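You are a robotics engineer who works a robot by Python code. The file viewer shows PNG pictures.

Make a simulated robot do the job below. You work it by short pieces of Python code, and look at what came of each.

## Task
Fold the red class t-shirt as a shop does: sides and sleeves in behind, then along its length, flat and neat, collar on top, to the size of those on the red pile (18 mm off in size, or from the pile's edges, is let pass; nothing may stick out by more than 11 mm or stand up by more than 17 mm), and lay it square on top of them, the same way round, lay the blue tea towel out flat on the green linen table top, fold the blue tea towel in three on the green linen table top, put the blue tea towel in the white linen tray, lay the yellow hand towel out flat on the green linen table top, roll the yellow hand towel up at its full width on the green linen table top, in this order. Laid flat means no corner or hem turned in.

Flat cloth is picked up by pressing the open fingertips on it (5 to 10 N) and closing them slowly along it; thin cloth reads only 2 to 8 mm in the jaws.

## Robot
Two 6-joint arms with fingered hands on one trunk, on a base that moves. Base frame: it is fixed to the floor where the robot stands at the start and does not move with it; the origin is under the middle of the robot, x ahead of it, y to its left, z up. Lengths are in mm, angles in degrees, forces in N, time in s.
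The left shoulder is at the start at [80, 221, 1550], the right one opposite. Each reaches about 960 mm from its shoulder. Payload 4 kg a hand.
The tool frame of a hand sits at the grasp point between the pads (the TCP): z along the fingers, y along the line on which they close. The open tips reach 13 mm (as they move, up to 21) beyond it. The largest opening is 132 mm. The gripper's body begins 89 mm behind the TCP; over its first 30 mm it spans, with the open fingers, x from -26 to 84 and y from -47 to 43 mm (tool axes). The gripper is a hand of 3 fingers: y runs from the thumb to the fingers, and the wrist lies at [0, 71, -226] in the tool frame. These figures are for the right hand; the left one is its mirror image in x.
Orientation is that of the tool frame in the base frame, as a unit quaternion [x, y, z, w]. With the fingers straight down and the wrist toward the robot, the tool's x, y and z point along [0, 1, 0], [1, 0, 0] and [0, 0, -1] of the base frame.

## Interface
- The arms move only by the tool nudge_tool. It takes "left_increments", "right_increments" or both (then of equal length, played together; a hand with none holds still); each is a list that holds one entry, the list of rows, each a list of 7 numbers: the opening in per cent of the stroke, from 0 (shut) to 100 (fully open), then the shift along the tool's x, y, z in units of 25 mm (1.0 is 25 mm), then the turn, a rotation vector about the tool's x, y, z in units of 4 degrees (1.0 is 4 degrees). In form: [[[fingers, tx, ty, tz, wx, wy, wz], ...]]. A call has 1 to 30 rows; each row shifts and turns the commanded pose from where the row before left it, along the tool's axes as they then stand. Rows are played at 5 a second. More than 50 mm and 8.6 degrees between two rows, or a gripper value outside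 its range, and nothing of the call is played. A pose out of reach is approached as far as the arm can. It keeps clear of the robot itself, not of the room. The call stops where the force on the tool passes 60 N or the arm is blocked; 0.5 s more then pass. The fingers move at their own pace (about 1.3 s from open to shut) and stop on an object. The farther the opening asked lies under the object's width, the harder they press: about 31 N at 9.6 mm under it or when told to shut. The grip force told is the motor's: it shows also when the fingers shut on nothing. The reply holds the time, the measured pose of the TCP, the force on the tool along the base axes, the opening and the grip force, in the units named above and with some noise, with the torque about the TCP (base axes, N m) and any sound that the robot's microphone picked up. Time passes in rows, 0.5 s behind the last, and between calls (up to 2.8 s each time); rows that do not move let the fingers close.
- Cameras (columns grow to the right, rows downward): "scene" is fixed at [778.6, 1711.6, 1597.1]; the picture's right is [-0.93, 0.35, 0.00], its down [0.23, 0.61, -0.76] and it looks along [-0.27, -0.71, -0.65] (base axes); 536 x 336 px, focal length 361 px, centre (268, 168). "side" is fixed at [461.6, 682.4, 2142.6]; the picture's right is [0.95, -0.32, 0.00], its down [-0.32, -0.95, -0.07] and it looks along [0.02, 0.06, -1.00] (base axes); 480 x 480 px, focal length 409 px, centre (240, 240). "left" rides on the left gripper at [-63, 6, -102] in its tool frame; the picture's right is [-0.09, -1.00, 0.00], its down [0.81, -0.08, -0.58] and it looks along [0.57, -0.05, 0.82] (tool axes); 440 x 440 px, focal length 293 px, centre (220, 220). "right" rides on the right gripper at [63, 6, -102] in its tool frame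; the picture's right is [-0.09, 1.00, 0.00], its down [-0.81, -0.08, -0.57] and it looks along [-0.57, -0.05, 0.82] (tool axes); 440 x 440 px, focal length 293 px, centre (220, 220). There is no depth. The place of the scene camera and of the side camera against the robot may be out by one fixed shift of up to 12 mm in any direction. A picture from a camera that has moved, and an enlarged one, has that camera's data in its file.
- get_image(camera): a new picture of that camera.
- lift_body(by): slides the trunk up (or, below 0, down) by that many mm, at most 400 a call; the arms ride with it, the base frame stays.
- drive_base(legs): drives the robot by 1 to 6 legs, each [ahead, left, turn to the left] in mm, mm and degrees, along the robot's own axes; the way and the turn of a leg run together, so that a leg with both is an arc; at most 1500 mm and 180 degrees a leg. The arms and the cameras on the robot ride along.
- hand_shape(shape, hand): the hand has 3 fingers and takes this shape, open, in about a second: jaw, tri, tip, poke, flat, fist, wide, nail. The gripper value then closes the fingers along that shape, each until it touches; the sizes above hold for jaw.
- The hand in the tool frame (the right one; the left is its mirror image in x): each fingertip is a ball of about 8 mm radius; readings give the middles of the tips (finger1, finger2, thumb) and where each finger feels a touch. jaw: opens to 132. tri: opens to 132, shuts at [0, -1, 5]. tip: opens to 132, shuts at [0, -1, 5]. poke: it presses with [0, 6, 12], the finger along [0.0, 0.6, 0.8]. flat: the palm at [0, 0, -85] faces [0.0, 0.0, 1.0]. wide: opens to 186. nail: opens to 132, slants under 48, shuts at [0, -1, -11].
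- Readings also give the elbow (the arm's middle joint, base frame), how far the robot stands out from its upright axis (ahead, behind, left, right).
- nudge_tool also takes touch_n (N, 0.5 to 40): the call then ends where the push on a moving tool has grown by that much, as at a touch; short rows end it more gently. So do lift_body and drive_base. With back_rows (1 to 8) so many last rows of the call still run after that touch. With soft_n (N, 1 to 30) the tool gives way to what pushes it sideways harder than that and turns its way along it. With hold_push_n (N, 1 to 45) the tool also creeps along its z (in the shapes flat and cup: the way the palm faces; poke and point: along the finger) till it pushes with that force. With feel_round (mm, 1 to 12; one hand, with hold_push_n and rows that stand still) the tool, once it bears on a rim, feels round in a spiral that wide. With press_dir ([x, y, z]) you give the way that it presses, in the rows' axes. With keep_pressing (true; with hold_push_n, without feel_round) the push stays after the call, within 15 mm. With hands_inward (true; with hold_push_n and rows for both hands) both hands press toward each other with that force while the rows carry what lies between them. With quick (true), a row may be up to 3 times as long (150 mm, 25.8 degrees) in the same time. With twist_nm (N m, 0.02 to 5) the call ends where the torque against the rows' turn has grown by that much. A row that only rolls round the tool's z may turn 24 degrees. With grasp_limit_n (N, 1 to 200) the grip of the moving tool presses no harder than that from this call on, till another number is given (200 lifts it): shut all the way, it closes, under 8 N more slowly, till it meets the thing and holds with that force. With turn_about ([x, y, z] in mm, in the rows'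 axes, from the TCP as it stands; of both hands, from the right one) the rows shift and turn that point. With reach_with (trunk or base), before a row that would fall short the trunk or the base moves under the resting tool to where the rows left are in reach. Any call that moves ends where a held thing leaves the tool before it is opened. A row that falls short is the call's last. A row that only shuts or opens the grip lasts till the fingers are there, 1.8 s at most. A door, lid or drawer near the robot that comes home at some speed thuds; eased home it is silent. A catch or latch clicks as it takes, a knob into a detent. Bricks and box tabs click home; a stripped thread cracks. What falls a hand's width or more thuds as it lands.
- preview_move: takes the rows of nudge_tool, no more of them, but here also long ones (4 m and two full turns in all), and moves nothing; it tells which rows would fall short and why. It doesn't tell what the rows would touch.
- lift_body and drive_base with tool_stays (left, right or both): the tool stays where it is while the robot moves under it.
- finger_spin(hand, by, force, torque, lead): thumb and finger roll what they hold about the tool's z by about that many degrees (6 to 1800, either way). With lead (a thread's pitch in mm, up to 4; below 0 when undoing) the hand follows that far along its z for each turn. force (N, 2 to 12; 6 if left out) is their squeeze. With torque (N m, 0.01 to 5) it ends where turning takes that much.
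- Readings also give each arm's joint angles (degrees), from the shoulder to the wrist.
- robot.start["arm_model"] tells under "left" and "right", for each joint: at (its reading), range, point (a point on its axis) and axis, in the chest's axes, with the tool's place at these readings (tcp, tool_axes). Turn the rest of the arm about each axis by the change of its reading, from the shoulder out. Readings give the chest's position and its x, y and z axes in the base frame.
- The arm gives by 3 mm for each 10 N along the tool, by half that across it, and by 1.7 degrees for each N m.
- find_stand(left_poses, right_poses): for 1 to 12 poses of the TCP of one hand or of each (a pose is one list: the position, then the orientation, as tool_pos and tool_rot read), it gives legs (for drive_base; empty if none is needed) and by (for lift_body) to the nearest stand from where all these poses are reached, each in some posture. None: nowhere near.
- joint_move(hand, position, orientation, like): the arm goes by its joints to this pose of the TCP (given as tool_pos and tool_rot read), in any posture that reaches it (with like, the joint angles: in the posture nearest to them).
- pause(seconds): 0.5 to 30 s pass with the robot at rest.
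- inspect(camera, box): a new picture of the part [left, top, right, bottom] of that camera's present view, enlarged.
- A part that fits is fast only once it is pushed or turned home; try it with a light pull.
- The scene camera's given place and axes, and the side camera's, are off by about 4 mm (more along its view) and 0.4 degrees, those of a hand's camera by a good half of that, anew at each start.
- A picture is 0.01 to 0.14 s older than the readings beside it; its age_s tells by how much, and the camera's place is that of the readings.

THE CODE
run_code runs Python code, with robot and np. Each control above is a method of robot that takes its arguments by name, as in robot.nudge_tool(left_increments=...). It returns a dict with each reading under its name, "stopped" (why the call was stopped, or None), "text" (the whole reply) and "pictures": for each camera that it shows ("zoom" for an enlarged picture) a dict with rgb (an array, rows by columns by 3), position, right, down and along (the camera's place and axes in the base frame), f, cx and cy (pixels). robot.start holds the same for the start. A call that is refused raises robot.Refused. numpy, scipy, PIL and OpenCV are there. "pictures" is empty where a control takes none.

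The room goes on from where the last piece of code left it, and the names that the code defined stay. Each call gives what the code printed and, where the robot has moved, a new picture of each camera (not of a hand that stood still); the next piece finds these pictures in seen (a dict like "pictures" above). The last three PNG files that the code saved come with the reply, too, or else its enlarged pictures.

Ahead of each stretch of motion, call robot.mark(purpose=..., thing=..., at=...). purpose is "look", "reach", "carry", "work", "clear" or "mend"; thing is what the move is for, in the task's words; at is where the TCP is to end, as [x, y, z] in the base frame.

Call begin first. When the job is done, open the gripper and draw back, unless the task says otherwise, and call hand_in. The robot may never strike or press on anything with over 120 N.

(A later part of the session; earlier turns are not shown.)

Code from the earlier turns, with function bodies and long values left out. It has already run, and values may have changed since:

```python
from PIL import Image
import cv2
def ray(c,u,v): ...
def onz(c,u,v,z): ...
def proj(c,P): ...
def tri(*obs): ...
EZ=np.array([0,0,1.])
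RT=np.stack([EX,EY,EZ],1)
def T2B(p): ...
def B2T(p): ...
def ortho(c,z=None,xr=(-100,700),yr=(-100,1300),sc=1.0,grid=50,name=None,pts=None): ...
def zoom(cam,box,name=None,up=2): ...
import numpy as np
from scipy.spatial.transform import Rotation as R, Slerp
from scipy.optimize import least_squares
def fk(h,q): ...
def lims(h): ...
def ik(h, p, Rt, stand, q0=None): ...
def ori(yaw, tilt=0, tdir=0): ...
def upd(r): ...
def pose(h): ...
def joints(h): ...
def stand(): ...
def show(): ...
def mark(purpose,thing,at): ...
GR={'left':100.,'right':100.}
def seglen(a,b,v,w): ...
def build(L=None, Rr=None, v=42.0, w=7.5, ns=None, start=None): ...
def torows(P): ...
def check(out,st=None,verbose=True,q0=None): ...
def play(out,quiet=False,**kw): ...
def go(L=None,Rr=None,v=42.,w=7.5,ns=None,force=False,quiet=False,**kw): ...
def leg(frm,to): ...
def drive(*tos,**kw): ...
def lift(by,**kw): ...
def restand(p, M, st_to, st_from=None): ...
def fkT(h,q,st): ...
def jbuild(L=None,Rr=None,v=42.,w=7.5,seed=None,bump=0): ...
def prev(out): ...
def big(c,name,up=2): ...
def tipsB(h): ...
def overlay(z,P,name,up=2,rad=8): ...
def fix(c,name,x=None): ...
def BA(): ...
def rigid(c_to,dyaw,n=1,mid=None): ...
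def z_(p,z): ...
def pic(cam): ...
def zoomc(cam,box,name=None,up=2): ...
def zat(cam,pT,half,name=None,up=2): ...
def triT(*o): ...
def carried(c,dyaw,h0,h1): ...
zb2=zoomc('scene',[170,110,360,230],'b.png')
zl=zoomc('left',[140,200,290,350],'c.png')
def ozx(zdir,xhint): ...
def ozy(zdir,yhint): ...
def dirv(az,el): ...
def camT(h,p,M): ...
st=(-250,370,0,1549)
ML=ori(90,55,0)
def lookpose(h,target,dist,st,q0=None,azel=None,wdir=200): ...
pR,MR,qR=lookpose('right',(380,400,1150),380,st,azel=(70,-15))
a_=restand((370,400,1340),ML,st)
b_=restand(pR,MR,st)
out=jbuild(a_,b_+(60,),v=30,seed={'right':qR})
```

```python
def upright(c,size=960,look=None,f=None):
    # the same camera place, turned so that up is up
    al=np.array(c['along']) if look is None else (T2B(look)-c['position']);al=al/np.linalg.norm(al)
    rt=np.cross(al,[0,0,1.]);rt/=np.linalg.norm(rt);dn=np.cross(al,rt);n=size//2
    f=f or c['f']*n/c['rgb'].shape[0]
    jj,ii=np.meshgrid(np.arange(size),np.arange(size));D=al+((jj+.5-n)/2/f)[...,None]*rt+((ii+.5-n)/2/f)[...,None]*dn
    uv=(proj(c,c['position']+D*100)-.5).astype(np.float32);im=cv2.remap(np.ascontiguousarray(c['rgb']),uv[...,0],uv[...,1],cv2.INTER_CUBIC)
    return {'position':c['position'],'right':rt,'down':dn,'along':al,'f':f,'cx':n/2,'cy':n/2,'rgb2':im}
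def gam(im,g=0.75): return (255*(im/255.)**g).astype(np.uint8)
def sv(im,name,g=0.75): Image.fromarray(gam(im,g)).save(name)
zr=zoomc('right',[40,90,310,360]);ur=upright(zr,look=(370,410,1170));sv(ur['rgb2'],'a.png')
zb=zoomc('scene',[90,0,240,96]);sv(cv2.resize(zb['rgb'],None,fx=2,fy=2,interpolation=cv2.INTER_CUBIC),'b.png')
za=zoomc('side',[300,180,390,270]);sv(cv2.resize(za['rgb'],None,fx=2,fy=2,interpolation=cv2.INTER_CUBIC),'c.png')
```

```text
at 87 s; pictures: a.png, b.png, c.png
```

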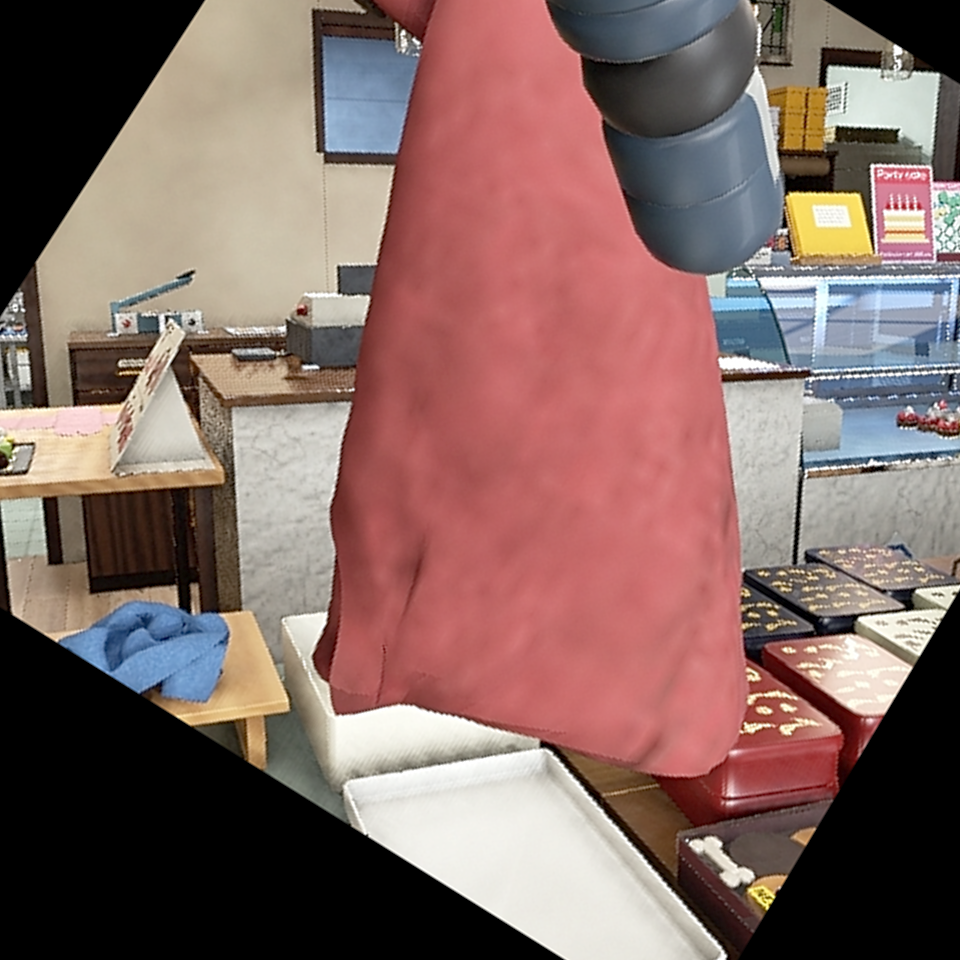

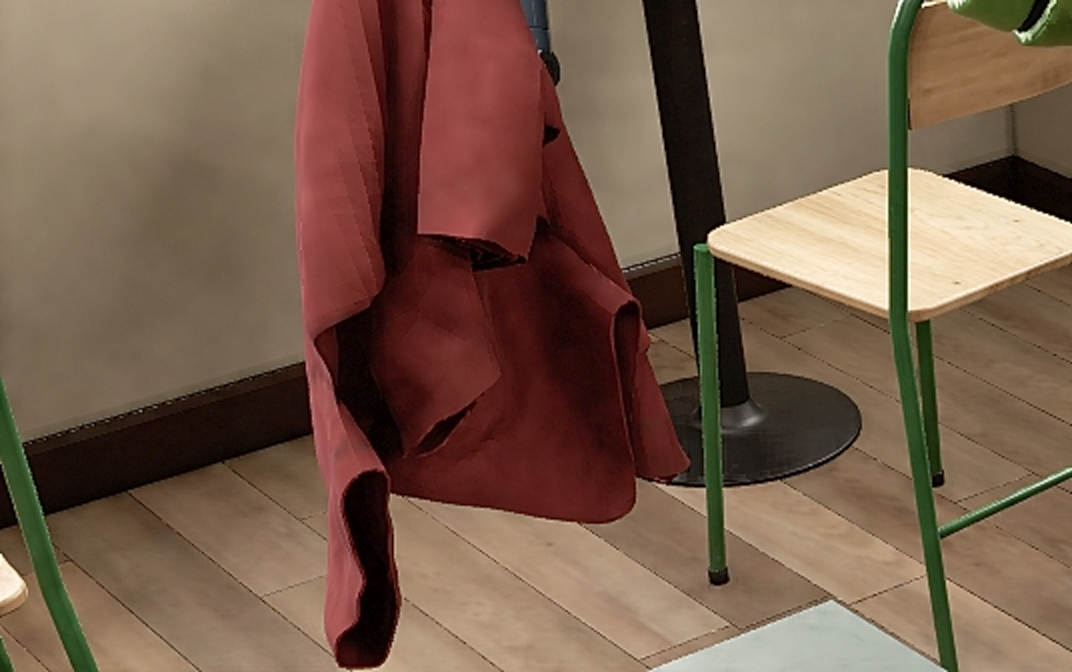

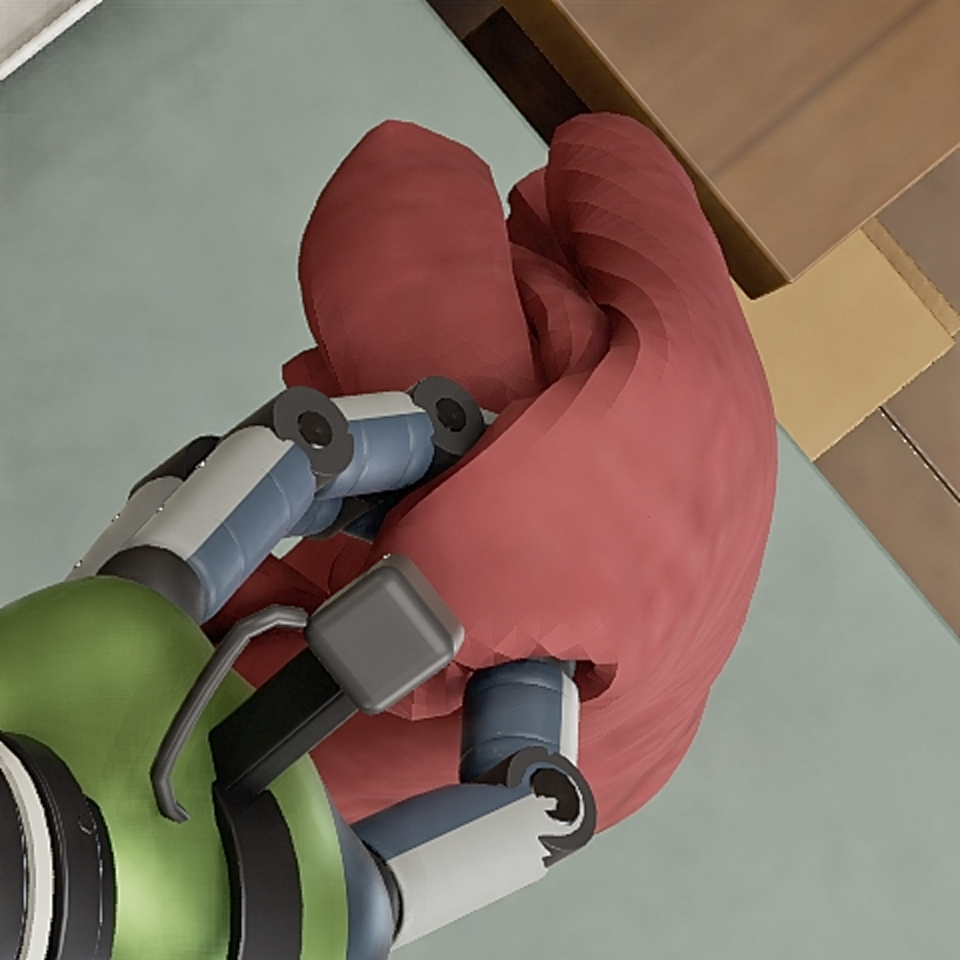

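```python
hA=np.array([470.3,999.3,1398.2]);hB=pose('left')[0]
zb2c={**zb2,'position':zb2['position']+T2B(hB)-T2B(hA)}
F={}
for n,p1,p2 in [('a',(570,142),(420,235)),('a2',(697,155),(527,258)),('b',(483,405),(415,455)),('b2',(630,300),(499,375)),('c',(765,145),(636,298)),('c2',(745,322),(688,472)),('dtop',(457,445),(387,472)),('dbot',(320,628),(340,667)),('arm',(385,305),(315,335)),('bend',(495,240),(380,292))]:
    X,e=triT((zb2c,*p1),(zb,*p2));F[n]=X;print(n,X,e,'dist',round(np.linalg.norm(X-hB)),'right px',(proj(ur,T2B(X))*2).round(),'top px',(proj(za,T2B(X))*2).round())
z3=zoomc('scene',[125,20,200,78]);sv(cv2.resize(z3['rgb'],None,fx=2,fy=2,interpolation=cv2.INTER_CUBIC),'a.png',0.55)
z4=zoomc('right',[200,130,300,260]);u4=upright(z4);sv(u4['rgb2'],'b.png',1.0)
```

```text
a [ 424.3  456.2 1253. ] [0.4, 0.4] dist 120 right px [570. 242.] top px [483. 205.]
a2 [ 390.2  465.7 1238.3] [0.9, 0.9] dist 121 right px [481. 280.] top px [310. 283.]
b [ 440.3  441.3 1168.2] [1.8, 1.8] dist 195 right px [617. 455.] top px [483. 275.]
b2 [ 407.8  461.2 1197.8] [0.4, 0.4] dist 160 right px [525. 381.] top px [345. 276.]
c [ 335.6  439.9 1201.1] [0.9, 0.9] dist 145 right px [365. 387.] top px [155. 557.]
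c2 [ 317.3  422.8 1115.2] [2.3, 2.3] dist 230 right px [332. 629.] top px [ 75. 693.]
dtop [ 455.7  449.1 1169. ] [1.7, 1.7] dist 202 right px [641. 447.] top px [515. 205.]
dbot [ 477.9  407.7 1077.7] [1.5, 1.5] dist 290 right px [730. 681.] top px [594. 341.]
arm [ 469.5  443.9 1222.8] [3.7, 3.7] dist 167 right px [682. 318.] top px [647. 141.]
bend [ 445.4  455.3 1236. ] [2.7, 2.7] dist 144 right px [617. 285.] top px [542. 159.]
at 87 s; pictures: a.png, b.png
```

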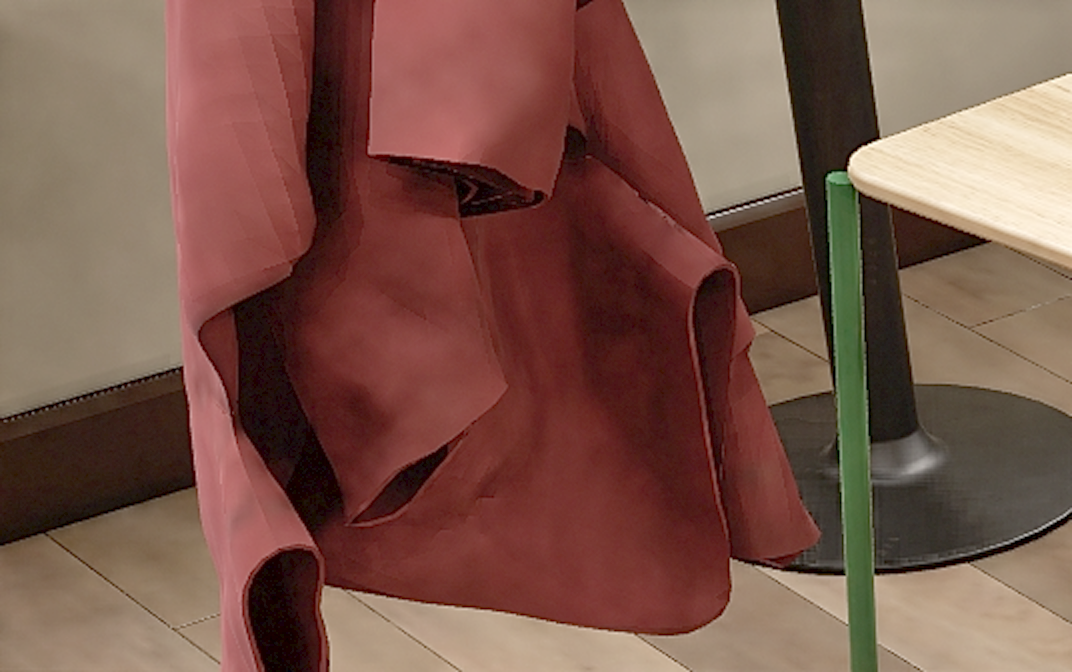

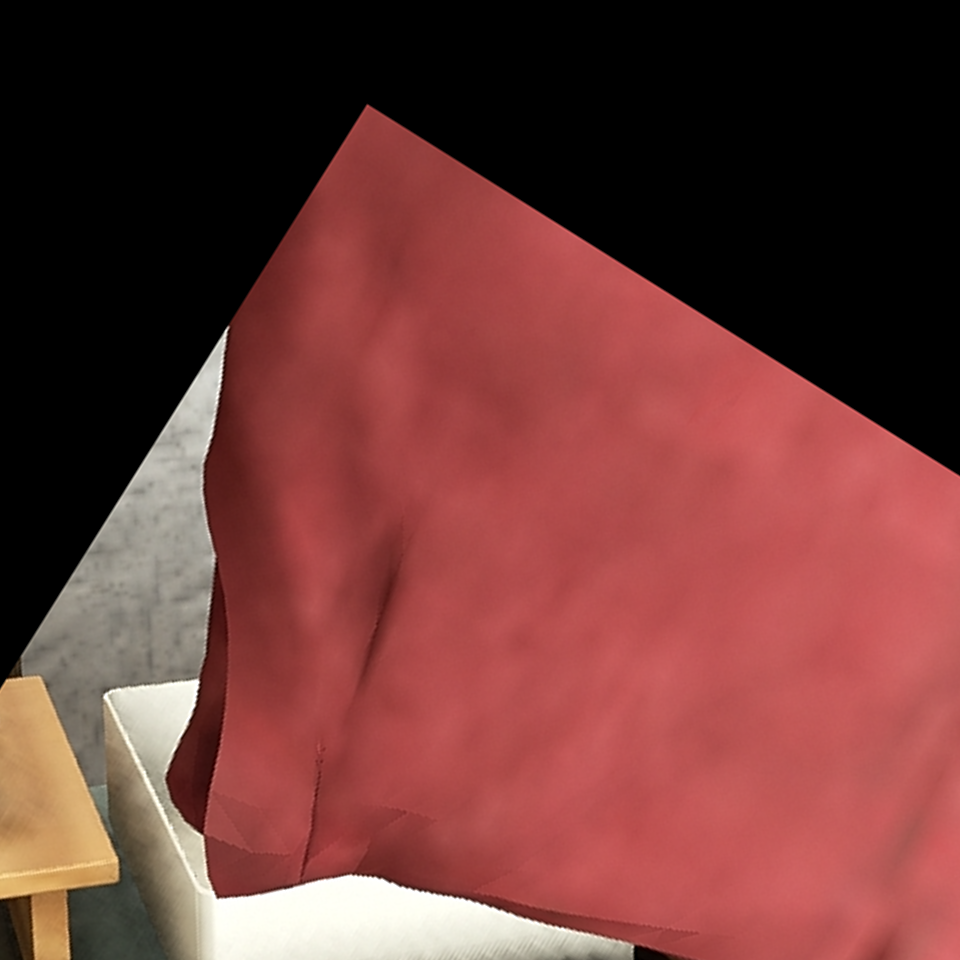

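```python
def oncurve(c1,p1,c2,poly):
    poly=np.array(poly,float);best=None
    for a_,b_ in zip(poly[:-1],poly[1:]):
        for s in np.linspace(0,1,41):
            q=a_+(b_-a_)*s;X,e=tri((c1,p1[0]/2,p1[1]/2),(c2,q[0]/2,q[1]/2))
            if best is None or e[0]<best[1]: best=(B2T(X).round(1),e[0],q.round())
    return best
seam=[(130,545),(327,587),(480,610),(650,633),(690,632),(720,615),(728,580)]
for p in [(340,713),(410,705),(480,722),(550,745),(610,765),(660,776),(700,775)]:
    print(p,oncurve(ur,p,z3,seam))
```

```text
(340, 713) (array([ 316.9,  385.4, 1097.6]), 5.3, array([728., 580.]))
(410, 705) (array([ 339.2,  397.1, 1093.4]), 0.0, array([698., 627.]))
(480, 722) (array([ 358.3,  377.1, 1092.9]), 0.1, array([595., 626.]))
(550, 745) (array([ 374.3,  353.1, 1093.2]), 0.1, array([493., 612.]))
(610, 765) (array([ 386.6,  334. , 1093.6]), 0.1, array([415., 600.]))
(660, 776) (array([ 396.9,  320.8, 1094.7]), 0.2, array([354., 591.]))
(700, 775) (array([ 405.9,  313.2, 1097.3]), 0.0, array([307., 583.]))
at 87 s; pictures: none, as the robot has not moved
```

```python
for p in [(339,397,1093),(374,353,1093),(397,321,1095),(406,313,1097)]: print((proj(za,T2B(p))*2).round())
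s=stand()
for rot in (0,25,50):
    A=R.from_euler('z',rot,degrees=True).as_matrix();sdir=A@np.array([.6,-.8,0]);nb=A@np.array([-.8,-.6,0])
    g=hB+A@(np.array([393,326,1112])-hB)
    for ang in (15,30,45,60,75,90):
        M=ozy(np.cos(np.radians(ang))*sdir+np.sin(np.radians(ang))*EZ,nb)
        res=[ik('right',g,M,s,q0) for q0 in ([22,-10,124,82,-51,124],[0,0,90,0,60,0],[0,0,90,120,-60,90],[0,0,90,-60,60,-90])]
        print(rot,ang,g.round(),[(q.round().tolist(),round(m)) for q,e,m in res if e<2][:3])
```

```text
[197. 725.]
[426. 777.]
[587. 820.]
[639. 823.]
0 15 [ 393.  326. 1112.] [([-38.0, 24.0, 42.0, 61.0, 60.0, 26.0], 40), ([-38.0, 24.0, 42.0, 61.0, 60.0, 26.0], 40), ([-38.0, 24.0, 42.0, -119.0, -60.0, -154.0], 18)]
0 30 [ 393.  326. 1112.] []
0 45 [ 393.  326. 1112.] []
0 60 [ 393.  326. 1112.] []
0 75 [ 393.  326. 1112.] []
0 90 [ 393.  326. 1112.] []
25 15 [ 426.  349. 1112.] [([-31.0, 15.0, 57.0, 34.0, 35.0, 48.0], 55), ([-31.0, 15.0, 57.0, 34.0, 35.0, 48.0], 55), ([-31.0, 15.0, 57.0, 34.0, 35.0, 48.0], 55)]
25 30 [ 426.  349. 1112.] [([-29.0, 27.0, 27.0, 14.0, 60.0, 57.0], 25), ([-29.0, 27.0, 27.0, 14.0, 60.0, 57.0], 25), ([-29.0, 27.0, 27.0, 14.0, 60.0, 57.0], 25)]
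25 45 [ 426.  349. 1112.] []
25 60 [ 426.  349. 1112.] []
25 75 [ 426.  349. 1112.] []
25 90 [ 426.  349. 1112.] []
50 15 [ 446.  384. 1112.] [([-23.0, 13.0, 59.0, 152.0, -32.0, -73.0], 12), ([-23.0, 13.0, 59.0, -28.0, 32.0, 107.0], 57), ([-23.0, 13.0, 59.0, 152.0, -32.0, -73.0], 12)]
50 30 [ 446.  384. 1112.] [([-21.0, 27.0, 26.0, 160.0, -62.0, -93.0], 4), ([-21.0, 27.0, 26.0, -20.0, 62.0, 87.0], 24), ([-21.0, 27.0, 26.0, 160.0, -62.0, -93.0], 4)]
50 45 [ 446.  384. 1112.] []
50 60 [ 446.  384. 1112.] []
50 75 [ 446.  384. 1112.] []
50 90 [ 446.  384. 1112.] []
at 87 s; pictures: none, as the robot has not moved
```

```python
ML=pose('left')[1]
for rot,hp in ((25,(350,390,1470)),(35,(330,380,1470)),(35,(300,360,1490)),(45,(300,340,1490))):
    A=R.from_euler('z',rot,degrees=True).as_matrix();sdir=A@np.array([.6,-.8,0]);nb=A@np.array([-.8,-.6,0]);hp=np.array(hp,float)
    q,e,m=ik('left',hp,A@ML,s,joints('left'));print('left',rot,q.round(),e,round(m))
    g=hp+A@(np.array([393,326,1112])-hB)
    for ang in (45,60,75):
        M=ozy(np.cos(np.radians(ang))*sdir+np.sin(np.radians(ang))*EZ,nb)
        res=[ik('right',g-k*M[:,2],M,s,[-29,27,27,14,60,57]) for k in(0,70)]
        print('  ',ang,g.round(),[(q.round().tolist(),e,round(m)) for q,e,m in res])
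```

```text
left 25 [ -34.   39.  124.  -12. -100.  118.] 0.0 15
   45 [ 419.  327. 1240.] [([-23.0, 16.0, 61.0, 2.0, 46.0, 55.0], np.float64(0.0), 59), ([-28.0, 14.0, 53.0, 7.0, 55.0, 49.0], np.float64(0.0), 51)]
   60 [ 419.  327. 1240.] [([-19.0, 27.0, 37.0, -9.0, 69.0, 53.0], np.float64(0.0), 35), ([-22.0, 34.0, 12.0, -6.0, 84.0, 49.0], np.float64(8.8), 10)]
   75 [ 419.  327. 1240.] [([-15.0, 39.0, 12.0, -20.0, 87.0, 46.0], np.float64(17.8), 10), ([-16.0, 34.0, 12.0, -19.0, 86.0, 46.0], np.float64(45.1), 10)]
left 35 [ -40.   40.  121.  -26. -100.  123.] 0.0 15
   45 [ 409.  330. 1240.] [([-21.0, 12.0, 66.0, -13.0, 46.0, 72.0], np.float64(0.0), 64), ([-25.0, 9.0, 61.0, -7.0, 53.0, 65.0], np.float64(0.0), 59)]
   60 [ 409.  330. 1240.] [([-17.0, 23.0, 42.0, -19.0, 69.0, 65.0], np.float64(0.0), 40), ([-20.0, 33.0, 12.0, -16.0, 88.0, 57.0], np.float64(1.4), 10)]
   75 [ 409.  330. 1240.] [([-13.0, 39.0, 12.0, -26.0, 91.0, 54.0], np.float64(15.2), 10), ([-14.0, 34.0, 12.0, -26.0, 90.0, 53.0], np.float64(42.0), 10)]
left 35 [ -45.   42.  123.  -31. -103.  123.] 0.0 12
   45 [ 379.  310. 1260.] [([-19.0, 5.0, 78.0, -15.0, 41.0, 75.0], np.float64(0.0), 69), ([-24.0, 1.0, 74.0, -8.0, 48.0, 67.0], np.float64(0.0), 67)]
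   60 [ 379.  310. 1260.] [([-16.0, 14.0, 61.0, -21.0, 62.0, 69.0], np.float64(0.0), 53), ([-18.0, 14.0, 48.0, -17.0, 72.0, 63.0], np.float64(0.0), 43)]
   75 [ 379.  310. 1260.] [([-12.0, 27.0, 36.0, -27.0, 84.0, 60.0], np.float64(0.0), 31), ([-13.0, 33.0, 12.0, -27.0, 96.0, 52.0], np.float64(17.0), 10)]
left 45 [ -49.   45.  114.  -42. -101.  130.] 0.0 14
   45 [ 386.  305. 1260.] [([-14.0, 5.0, 77.0, -32.0, 47.0, 95.0], np.float64(0.0), 68), ([-17.0, 1.0, 75.0, -26.0, 53.0, 87.0], np.float64(0.0), 62)]
   60 [ 386.  305. 1260.] [([-12.0, 15.0, 58.0, -30.0, 68.0, 82.0], np.float64(0.0), 47), ([-13.0, 15.0, 47.0, -28.0, 77.0, 75.0], np.float64(0.0), 38)]
   75 [ 386.  305. 1260.] [([-10.0, 32.0, 27.0, -33.0, 93.0, 67.0], np.float64(0.0), 22), ([-10.0, 34.0, 12.0, -34.0, 99.0, 61.0], np.float64(22.1), 10)]
at 87 s; pictures: none, as the robot has not moved
```

```python
rot=25;hp=np.array([320,390,1480.]);A=R.from_euler('z',rot,degrees=True).as_matrix();sdir=A@np.array([.6,-.8,0]);nb=A@np.array([-.8,-.6,0])
g=hp+A@(np.array([393,326,1112])-hB);ang=55
MG=ozy(np.cos(np.radians(ang))*sdir+np.sin(np.radians(ang))*EZ,nb)
out=jbuild((hp,A@ML),(g-85*MG[:,2],MG,42),seed={'right':[-22,12,55,-3,62,52]},v=35)
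print(g);print(np.array([x[0] for x in out['right']]).round());print(np.array([x[0] for x in out['left']]).round()[::3]);check(out);ok=prev(out)
```

```text
[ 389.15352795  327.48742111 1250.5       ]
[[ 289.  173. 1218.]
 [ 310.  162. 1198.]
 [ 330.  150. 1178.]
 [ 347.  140. 1159.]
 [ 362.  129. 1141.]
 [ 376.  119. 1125.]
 [ 388.  110. 1110.]
 [ 398.  102. 1098.]
 [ 407.   96. 1088.]
 [ 415.   90. 1080.]
 [ 422.   87. 1076.]
 [ 428.   85. 1073.]
 [ 433.   86. 1073.]
 [ 437.   89. 1076.]
 [ 440.   95. 1080.]
 [ 442.  104. 1086.]
 [ 443.  116. 1094.]
 [ 443.  130. 1103.]
 [ 441.  148. 1113.]
 [ 437.  168. 1123.]
 [ 431.  190. 1133.]
 [ 423.  215. 1143.]
 [ 413.  241. 1153.]
 [ 400.  268. 1162.]
 [ 385.  295. 1169.]
 [ 367.  323. 1176.]
 [ 346.  350. 1181.]]
[[ 357.  412. 1342.]
 [ 358.  408. 1356.]
 [ 358.  405. 1372.]
 [ 357.  402. 1388.]
 [ 354.  400. 1404.]
 [ 349.  397. 1421.]
 [ 343.  395. 1437.]
 [ 336.  393. 1454.]
 [ 327.  391. 1470.]]
left rows 26 err (0, 0) margin (11, 26, array([ -36.,   39.,  129.,  -14., -104.,  118.])) jump 2 qend [ -36.   39.  129.  -14. -104.  118.]
right rows 26 err (0, 0) margin (23, 0, array([ 22., -11., 124.,  82., -50., 124.])) jump 5 qend [-27.  17.  42.  -0.  69.  48.]
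every row is in reach
at 87 s; pictures: scene, side
```

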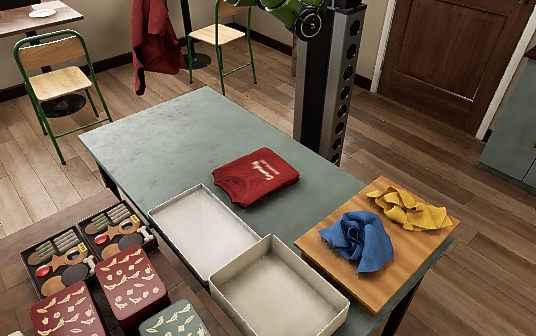

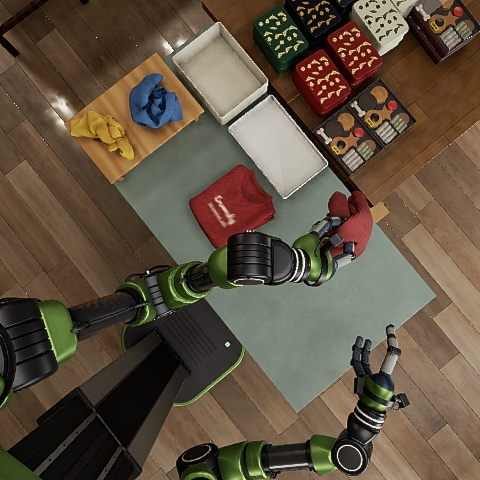

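```python
mark('reach','red class t-shirt, shoulder',g)
play(out)
def svz(z,name,g=0.7,pts=None):
    im=gam(cv2.resize(z['rgb'],None,fx=2,fy=2,interpolation=cv2.INTER_CUBIC),g)
    for p in (pts if pts is not None else []):
        u,v=(proj(z,T2B(p))*2).astype(int);cv2.circle(im,(int(u),int(v)),5,(0,255,0),1)
    Image.fromarray(im).save(name)
pred=[hp+A@(np.array(p)-hB) for p in [(339,397,1093),(374,353,1093),(397,321,1095),(393,326,1112)]]
cr=pic('right');svz(cr,'a.png',pts=pred)
zb=zoomc('scene',[90,0,240,96]);svz(zb,'b.png',pts=pred)
```

```text
t 92.6 stand [-2.6130e+02  3.7890e+02  4.0000e-01  1.5489e+03] stopped None
  left [ 319.   390.9 1478.9] y [-0.43  0.9  -0.  ] z [ 0.74  0.35 -0.57] w 0.0 g 30.6 F [-0.4 -0.9 -1.4] q [ -37.   39.  128.  -15. -104.  118.]
  right [ 347.1  350.8 1181.6] y [-0.47 -0.88  0.  ] z [ 0.51 -0.27  0.82] w 54.7 g 0.0 F [-0.5  0.3  0.4] q [-26.  17.  43.  -0.  69.  48.]
at 93 s; pictures: scene, right, left, side, a.png, b.png
```

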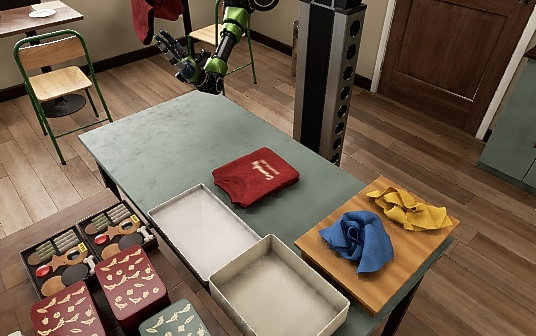

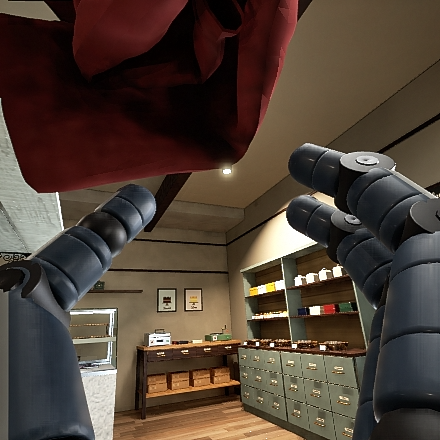

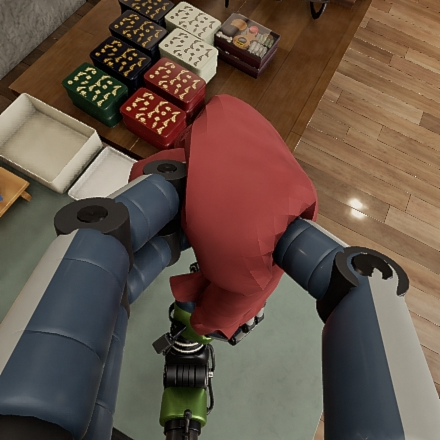

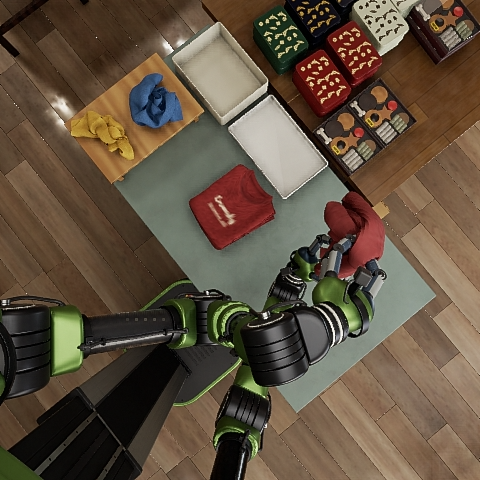

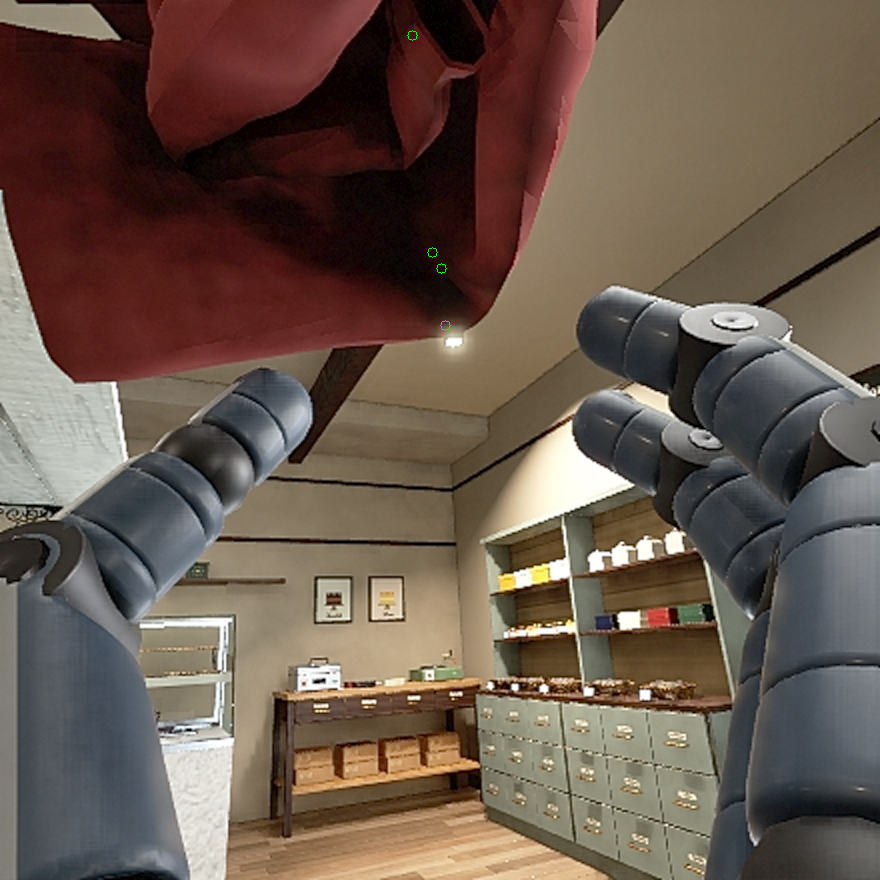

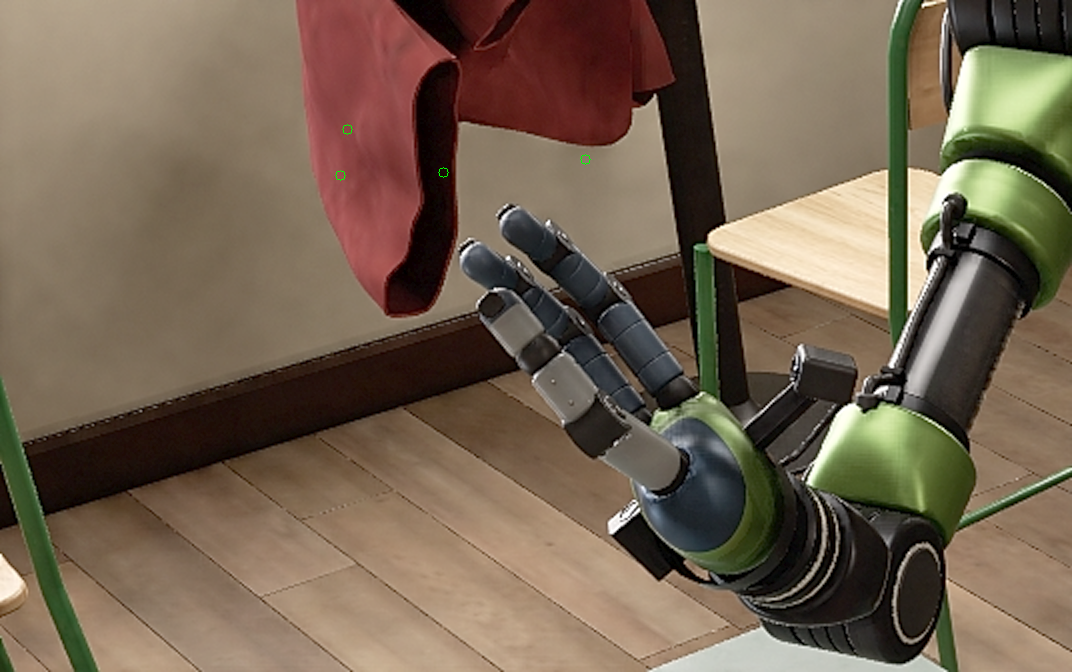

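```python
hC,MC=pose('left')
def moved(c,p0,M0,p1,M1):
    Q=RT@M1@M0.T@RT.T
    return {**c,'position':T2B(p1)+Q@(c['position']-T2B(p0)),'right':Q@c['right'],'down':Q@c['down'],'along':Q@c['along']}
urm=moved(ur,hB,ML,hC,MC)
seamR=[(598,0),(597,40),(585,85),(560,150),(535,215),(515,270),(490,308),(470,325),(440,335),(250,362),(75,382)]
pR_,MR_=pose('right')
for p in [(460,121),(520,130),(590,146),(620,140)]:
    X,e,q=oncurve(zb,p,cr,seamR);print('scene',p,X,e,q,(MR_.T@(X-pR_)).round())
for p in [(410,705),(480,722),(550,745),(610,765),(660,776),(700,775)]:
    X,e,q=oncurve(urm,p,cr,seamR);print('old',p,X,e,q,(MR_.T@(X-pR_)).round(),(proj(zb,T2B(X))*2).round())
X,e=triT((zb,390,315),(cr,75,382));print(X,e,(MR_.T@(X-pR_)).round())
```

```text
scene (460, 121) [ 339.   322.2 1241.5] 0.1 [547. 184.] [29. 29. 53.]
scene (520, 130) [ 318.   331.2 1235.5] 0.0 [570. 124.] [44. 31. 35.]
scene (590, 146) [ 294.4  344.2 1226.9] 0.0 [597.  21.] [61. 31. 12.]
scene (620, 140) [ 286.8  348.9 1226. ] 4.3 [598.   0.] [68. 30.  6.]
old (410, 705) [ 317.3  324.1 1252.5] 0.0 [588.  73.] [52. 38. 50.] [505.  82.]
old (480, 722) [ 339.5  317.7 1251.1] 0.0 [556. 161.] [33. 33. 62.] [449.  94.]
old (550, 745) [ 360.7  313.  1247.1] 0.0 [529. 232.] [13. 27. 71.] [398. 113.]
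old (610, 765) [ 378.2  309.9 1243.3] 0.0 [509. 280.] [-3. 21. 77.] [356. 131.]
old (660, 776) [ 392.7  310.5 1240.3] 0.0 [486. 311.] [-15.  14.  82.] [325. 147.]
old (700, 775) [ 403.9  310.6 1241.4] 0.2 [470. 325.] [-22.   9.  89.] [299. 151.]
[ 430.6  428.  1216.2] [1.0, 1.0] [ -10. -107.   50.]
at 93 s; pictures: none, as the robot has not moved
```

```python
tg=np.array([369,317,1256.]);print(MR_.T@(tg-pR_))
go(Rr=[(tg-40*MR_[:,2],None,33),(tg,None,33)],v=[25,14],quiet=True)
cr=pic('right');svz(cr,'a.png')
def shut(hs,frm=None,lim=30,**kw):
    W={h:[(None,None,GR[h]*0.45),(None,None,0),(None,None,0)] for h in hs}
    r=go(W.get('left'),W.get('right'),grasp_limit_n=lim,**kw)
    for h in hs: print(h,r[h+'_fingertips'],r.get(h+'_touch'))
    return r
shut(['right'])
```

```text
[13.93815111 19.51643128 81.11534161]
t 97.7 stand [-2.6130e+02  3.7890e+02  4.0000e-01  1.5489e+03] stopped None
  left [ 319.3  390.5 1479.7] y [-0.43  0.9  -0.  ] z [ 0.74  0.35 -0.57] w 0.0 g 29.9 F [ 0.7  0.2 -1.9] q [ -37.   39.  128.  -15. -104.  118.]
  right [ 369.6  316.6 1256.5] y [-0.47 -0.88  0.  ] z [ 0.51 -0.27  0.82] w 0.0 g 5.7 F [ 0.  -0.2  0.5] q [-21.  10.  67.  -6.  52.  55.]
right [[12.2, 7.2, 6.9], [-11.6, 6.9, 6.9], [-0.5, -7.6, 5.6]] None
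at 98 s; pictures: scene, right, side, a.png
```

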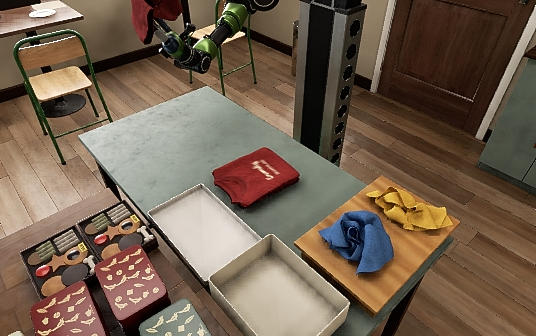

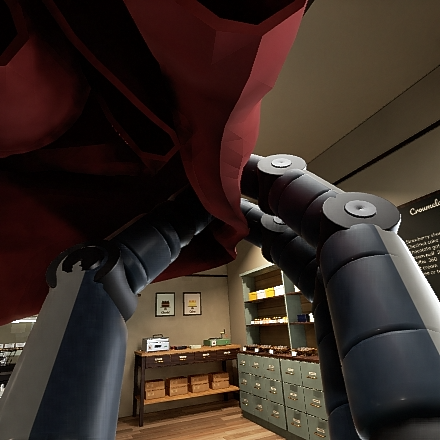

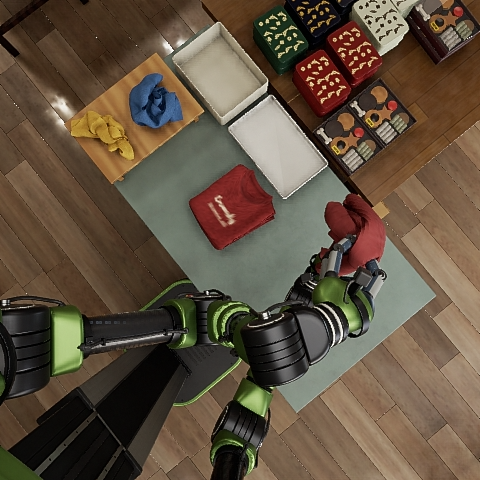

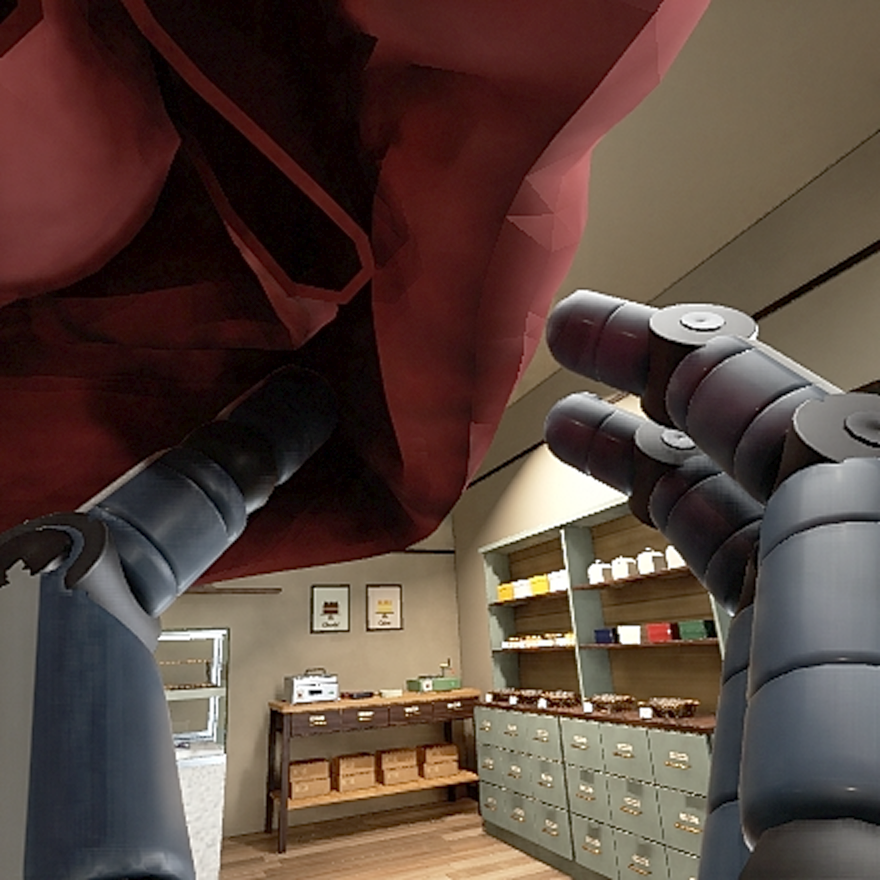

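```python
lib4=r'''
def wpath(h,t,n,seed=None,via=None,ease=False):
    # straight TCP path (or a parabola through via); the wrist joints run evenly
    st=stand();q0=joints(h);p0,M0=pose(h);q1,e,mg=ik(h,t[0],t[1],st,q0 if seed is None else seed)
    if e>2: raise Exception(h+' unreachable %s %s'%(e,q1.round()))
    a0,A0,_=fkT(h,q0,st);P=[];q=q0.copy();g1=GR[h] if len(t)<3 or t[2] is None else t[2];p1=np.array(t[0],float)
    for i in range(n+1):
        s=i/n;p=p0+(p1-p0)*s
        if via is not None: p=p+4*s*(1-s)*(np.array(via)-(p0+p1)/2)
        qw=(q0+(q1-q0)*s)[3:];L=lims(h)[:3]
        r=least_squares(lambda x:fkT(h,np.r_[x,qw],st)[0]-p,np.clip(q[:3],L[:,0]+1,L[:,1]-1),bounds=(L[:,0],L[:,1]));q=np.r_[r.x,qw]
        A=fkT(h,q,st)[1]
        P.append((p,A@R.from_rotvec(R.from_matrix(A0.T@M0).as_rotvec()*(1-s)).as_matrix(),GR[h]+(g1-GR[h])*s))
    P[0]=(p0,M0,GR[h]);P[-1]=(p1,t[1],g1);return P
def wbuild(L=None,Rr=None,v=42.,w=7.8,seed=None,via=None):
    n=3
    while True:
        out={h:wpath(h,t,n,(seed or {}).get(h),(via or {}).get(h)) for h,t in(('left',L),('right',Rr)) if t is not None}
        m=max(seglen(x,y,v,w) for P in out.values() for x,y in zip(P[:-1],P[1:]))
        if m<=1 or n>80: return out
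        n=max(n+1,int(n*m))
'''
open('lib4.py','w').write(lib4);exec(lib4)
MR2=ori(35,55,35);ML2=ori(90,60,0)
out=wbuild(((330,470,1380),ML2),((300,280,1390),MR2),seed={'right':[-10,20,120,20,-80,20]})
check(out);ok=prev(out)
for a_,b_ in zip(out['left'][::2],out['right'][::2]): d=a_[0]-b_[0];print(round(np.linalg.norm(d)),(b_[1].T@d/np.linalg.norm(d)).round(2),b_[1][:,2].round(2))
```

```text
Traceback (most recent call last):
  File "code40", line 26, in <module>
    out=wbuild(((330,470,1380),ML2),((300,280,1390),MR2),seed={'right':[-10,20,120,20,-80,20]})
Exception: right unreachable 88.3 [  -5.   12.  139.   14. -115.  -19.]
at 98 s; pictures: none, as the robot has not moved
```

```python
s=stand()
for p in [(300,280,1350),(380,260,1350),(420,260,1380)]:
    for yaw in (0,20,35):
        print(p,yaw,[(t,ik('right',p,ori(yaw,t,yaw),s,[-10,20,120,20,-80,20])[0].round().tolist()) for t in (60,75,90)])
```

```text
(300, 280, 1350) 0 [(60, [-22.0, 9.0, 139.0, -11.0, -115.0, 14.0]), (75, [-24.0, 10.0, 141.0, -16.0, -115.0, 13.0]), (90, [-26.0, 0.0, 141.0, -20.0, -95.0, 16.0])]
(300, 280, 1350) 20 [(60, [-11.0, 9.0, 140.0, 4.0, -115.0, -5.0]), (75, [-11.0, 9.0, 142.0, 6.0, -115.0, -5.0]), (90, [-10.0, -1.0, 143.0, 8.0, -93.0, -6.0])]
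(300, 280, 1350) 35 [(60, [-4.0, 10.0, 138.0, 15.0, -115.0, -19.0]), (75, [-1.0, 10.0, 139.0, 21.0, -115.0, -18.0]), (90, [1.0, 2.0, 140.0, 27.0, -97.0, -22.0])]
(380, 260, 1350) 0 [(60, [-15.0, 20.0, 126.0, -7.0, -115.0, 10.0]), (75, [-16.0, 19.0, 129.0, -10.0, -114.0, 9.0]), (90, [-17.0, 9.0, 130.0, -13.0, -91.0, 11.0])]
(380, 260, 1350) 20 [(60, [-6.0, 20.0, 126.0, 6.0, -115.0, -9.0]), (75, [-5.0, 19.0, 129.0, 9.0, -113.0, -8.0]), (90, [-4.0, 9.0, 130.0, 12.0, -91.0, -10.0])]
(380, 260, 1350) 35 [(60, [-1.0, 22.0, 123.0, 16.0, -115.0, -23.0]), (75, [2.0, 21.0, 125.0, 22.0, -115.0, -21.0]), (90, [4.0, 12.0, 126.0, 29.0, -95.0, -25.0])]
(420, 260, 1380) 0 [(60, [-13.0, 28.0, 119.0, -7.0, -115.0, 9.0]), (75, [-14.0, 27.0, 122.0, -9.0, -115.0, 8.0]), (90, [-15.0, 17.0, 125.0, -12.0, -93.0, 10.0])]
(420, 260, 1380) 20 [(60, [-6.0, 28.0, 119.0, 7.0, -115.0, -9.0]), (75, [-5.0, 27.0, 122.0, 9.0, -115.0, -8.0]), (90, [-4.0, 17.0, 125.0, 12.0, -93.0, -10.0])]
(420, 260, 1380) 35 [(60, [-0.0, 29.0, 115.0, 16.0, -115.0, -23.0]), (75, [2.0, 29.0, 118.0, 22.0, -115.0, -21.0]), (90, [4.0, 20.0, 120.0, 29.0, -97.0, -24.0])]
at 98 s; pictures: none, as the robot has not moved
```

```python
MR2=ori(15,88,15);ML2=ori(90,65,0)
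out=wbuild(((380,460,1390),ML2),((370,280,1370),MR2),seed={'right':[-10,20,120,20,-80,0]})
check(out);ok=prev(out)
for a_,b_ in zip(out['left'][::2],out['right'][::2]): d=a_[0]-b_[0];print(round(np.linalg.norm(d)),(b_[1].T@d/np.linalg.norm(d)).round(2),b_[1][:,2].round(2))
```

```text
left rows 14 err (0, 0) margin (11, 0, array([ -36.,   39.,  129.,  -14., -104.,  118.])) jump 3 qend [-11.  19. 131.  31. -83.  91.]
right rows 14 err (0, 0) margin (14, 14, array([-11.,  11., 133.,   3., -97.,  -2.])) jump 13 qend [-11.  11. 133.   3. -97.  -2.]
every row is in reach
240 [ 0.8  -0.17  0.57] [ 0.51 -0.27  0.82]
218 [ 0.87 -0.01  0.49] [ 0.61 -0.2   0.77]
198 [0.91 0.11 0.4 ] [ 0.71 -0.12  0.7 ]
183 [0.93 0.19 0.3 ] [ 0.81 -0.05  0.59]
173 [0.95 0.21 0.23] [0.89 0.03 0.46]
169 [0.96 0.19 0.2 ] [0.94 0.11 0.31]
172 [0.96 0.15 0.23] [0.97 0.18 0.15]
181 [0.94 0.12 0.31] [ 0.97  0.26 -0.03]
at 99 s; pictures: scene, side
```

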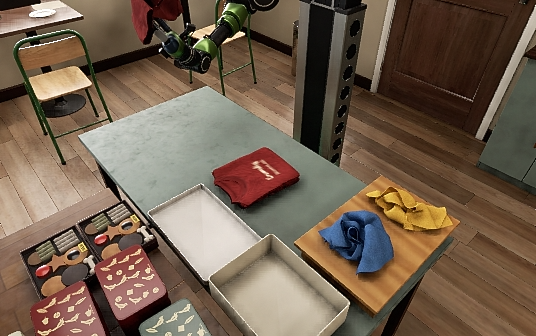

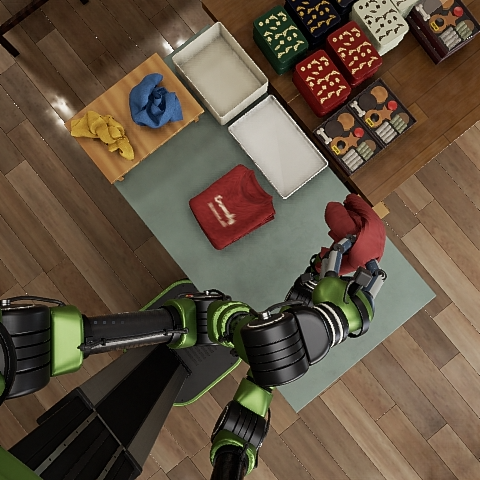

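```python
mark('work','red class t-shirt, hang from one shoulder',(370,280,1370))
r=play(out)
print(r.get('right_touch'),r['right_fingertips'])
```

```text
t 103.3 stand [-2.6130e+02  3.7890e+02  4.0000e-01  1.5489e+03] stopped None
  left [ 380.7  459.9 1391.2] y [0. 1. 0.] z [ 0.9  -0.   -0.43] w 0.0 g 29.8 F [ 0.4  0.5 -1.5] q [-11.  20. 131.  30. -84.  92.]
  right [ 369.4  283.  1367.6] y [0.03 0.01 1.  ] z [ 0.96  0.26 -0.04] w 0.0 g 29.5 F [ 0.2  0.5 -0.2] q [-10.  11. 134.   3. -97.  -3.]
None [[12.2, 1.4, 5.2], [-12.1, 6.6, 6.6], [-0.1, -5.2, 4.9]]
at 103 s; pictures: scene, right, left, side
```

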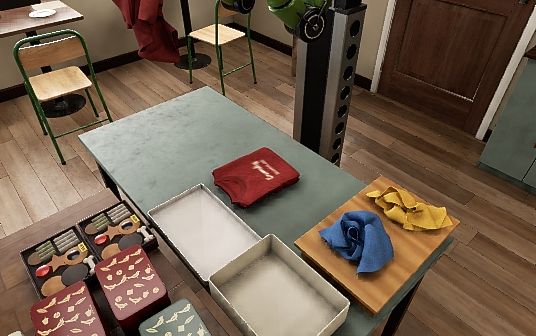

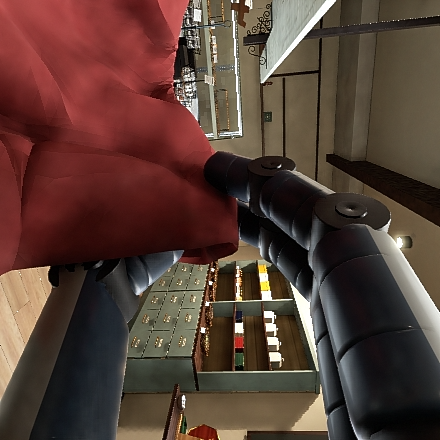

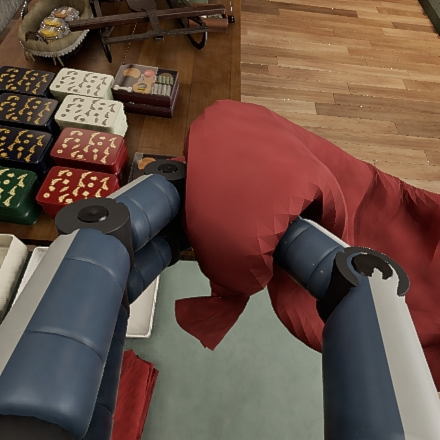

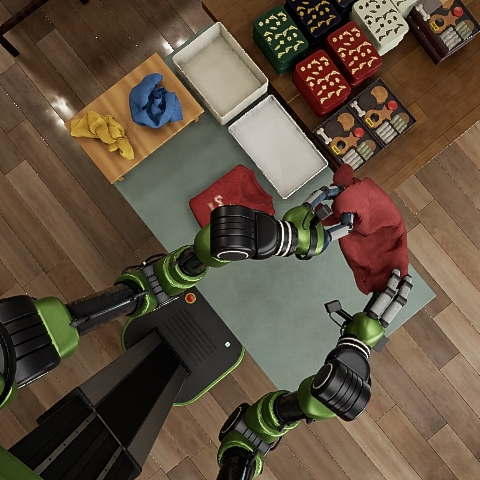

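```python
MLk=ozy(dirv(-38,-5),dirv(52,0));tk=(280,520,1240)
print(ik('left',tk,MLk,stand(),joints('left')))
mark('reach','red class t-shirt, other shoulder',tk)
go([(None,None,30),(None,None,60),(None,None,60)],quiet=True)
out=wbuild((tk,MLk,55),via={'left':(310,540,1340)});check(out)
if prev(out): play(out)
```

```text
(array([ 19.31121163,  -3.67350786, 114.39913843,  89.18175015,
       -98.66134811,  23.8342059 ]), np.float64(0.0), np.float64(16.338651893533637))
left rows 10 err (0, 0) margin (9, 4, array([  7.,   6., 138.,  54., -90.,  65.])) jump 7 qend [ 19.  -4. 114.  89. -99.  24.]
every row is in reach
t 109.9 stand [-2.6130e+02  3.7890e+02  4.0000e-01  1.5502e+03] stopped None
  left [ 280.4  521.1 1238.8] y [0.61 0.79 0.  ] z [ 0.79 -0.61 -0.08] w 72.7 g 0.0 F [0.7 0.5 0.1] q [ 18.  -4. 115.  89. -98.  24.]
  right [ 370.1  282.7 1368.9] y [0.03 0.01 1.  ] z [ 0.96  0.27 -0.03] w 0.0 g 29.9 F [-0.5  0.6 -1.3] q [-10.  12. 134.   3. -97.  -3.]
at 110 s; pictures: scene, left, side
```

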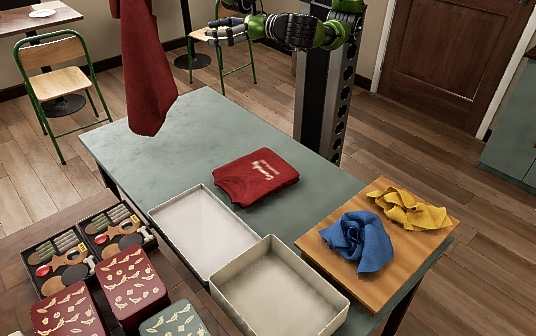

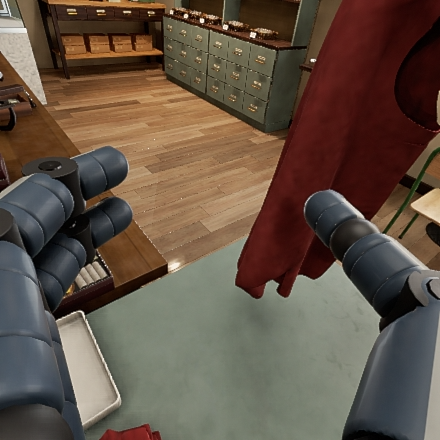

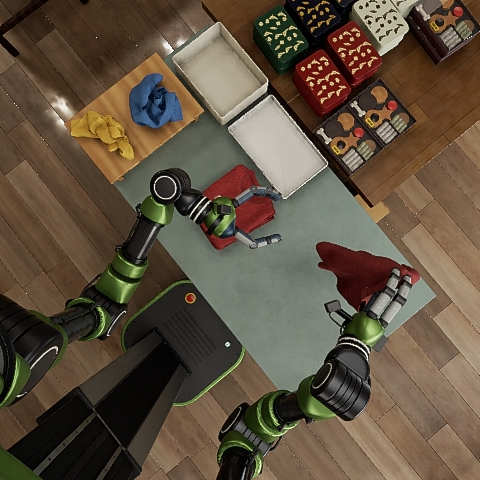

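```python
cl=pic('left');svz(cl,'a.png',0.6)
zb=zoomc('scene',[40,0,270,145]);svz(zb,'b.png',0.6)
za=zoomc('side',[305,215,430,340]);svz(za,'c.png',0.7)
```

```text
at 114 s; pictures: a.png, b.png, c.png
```

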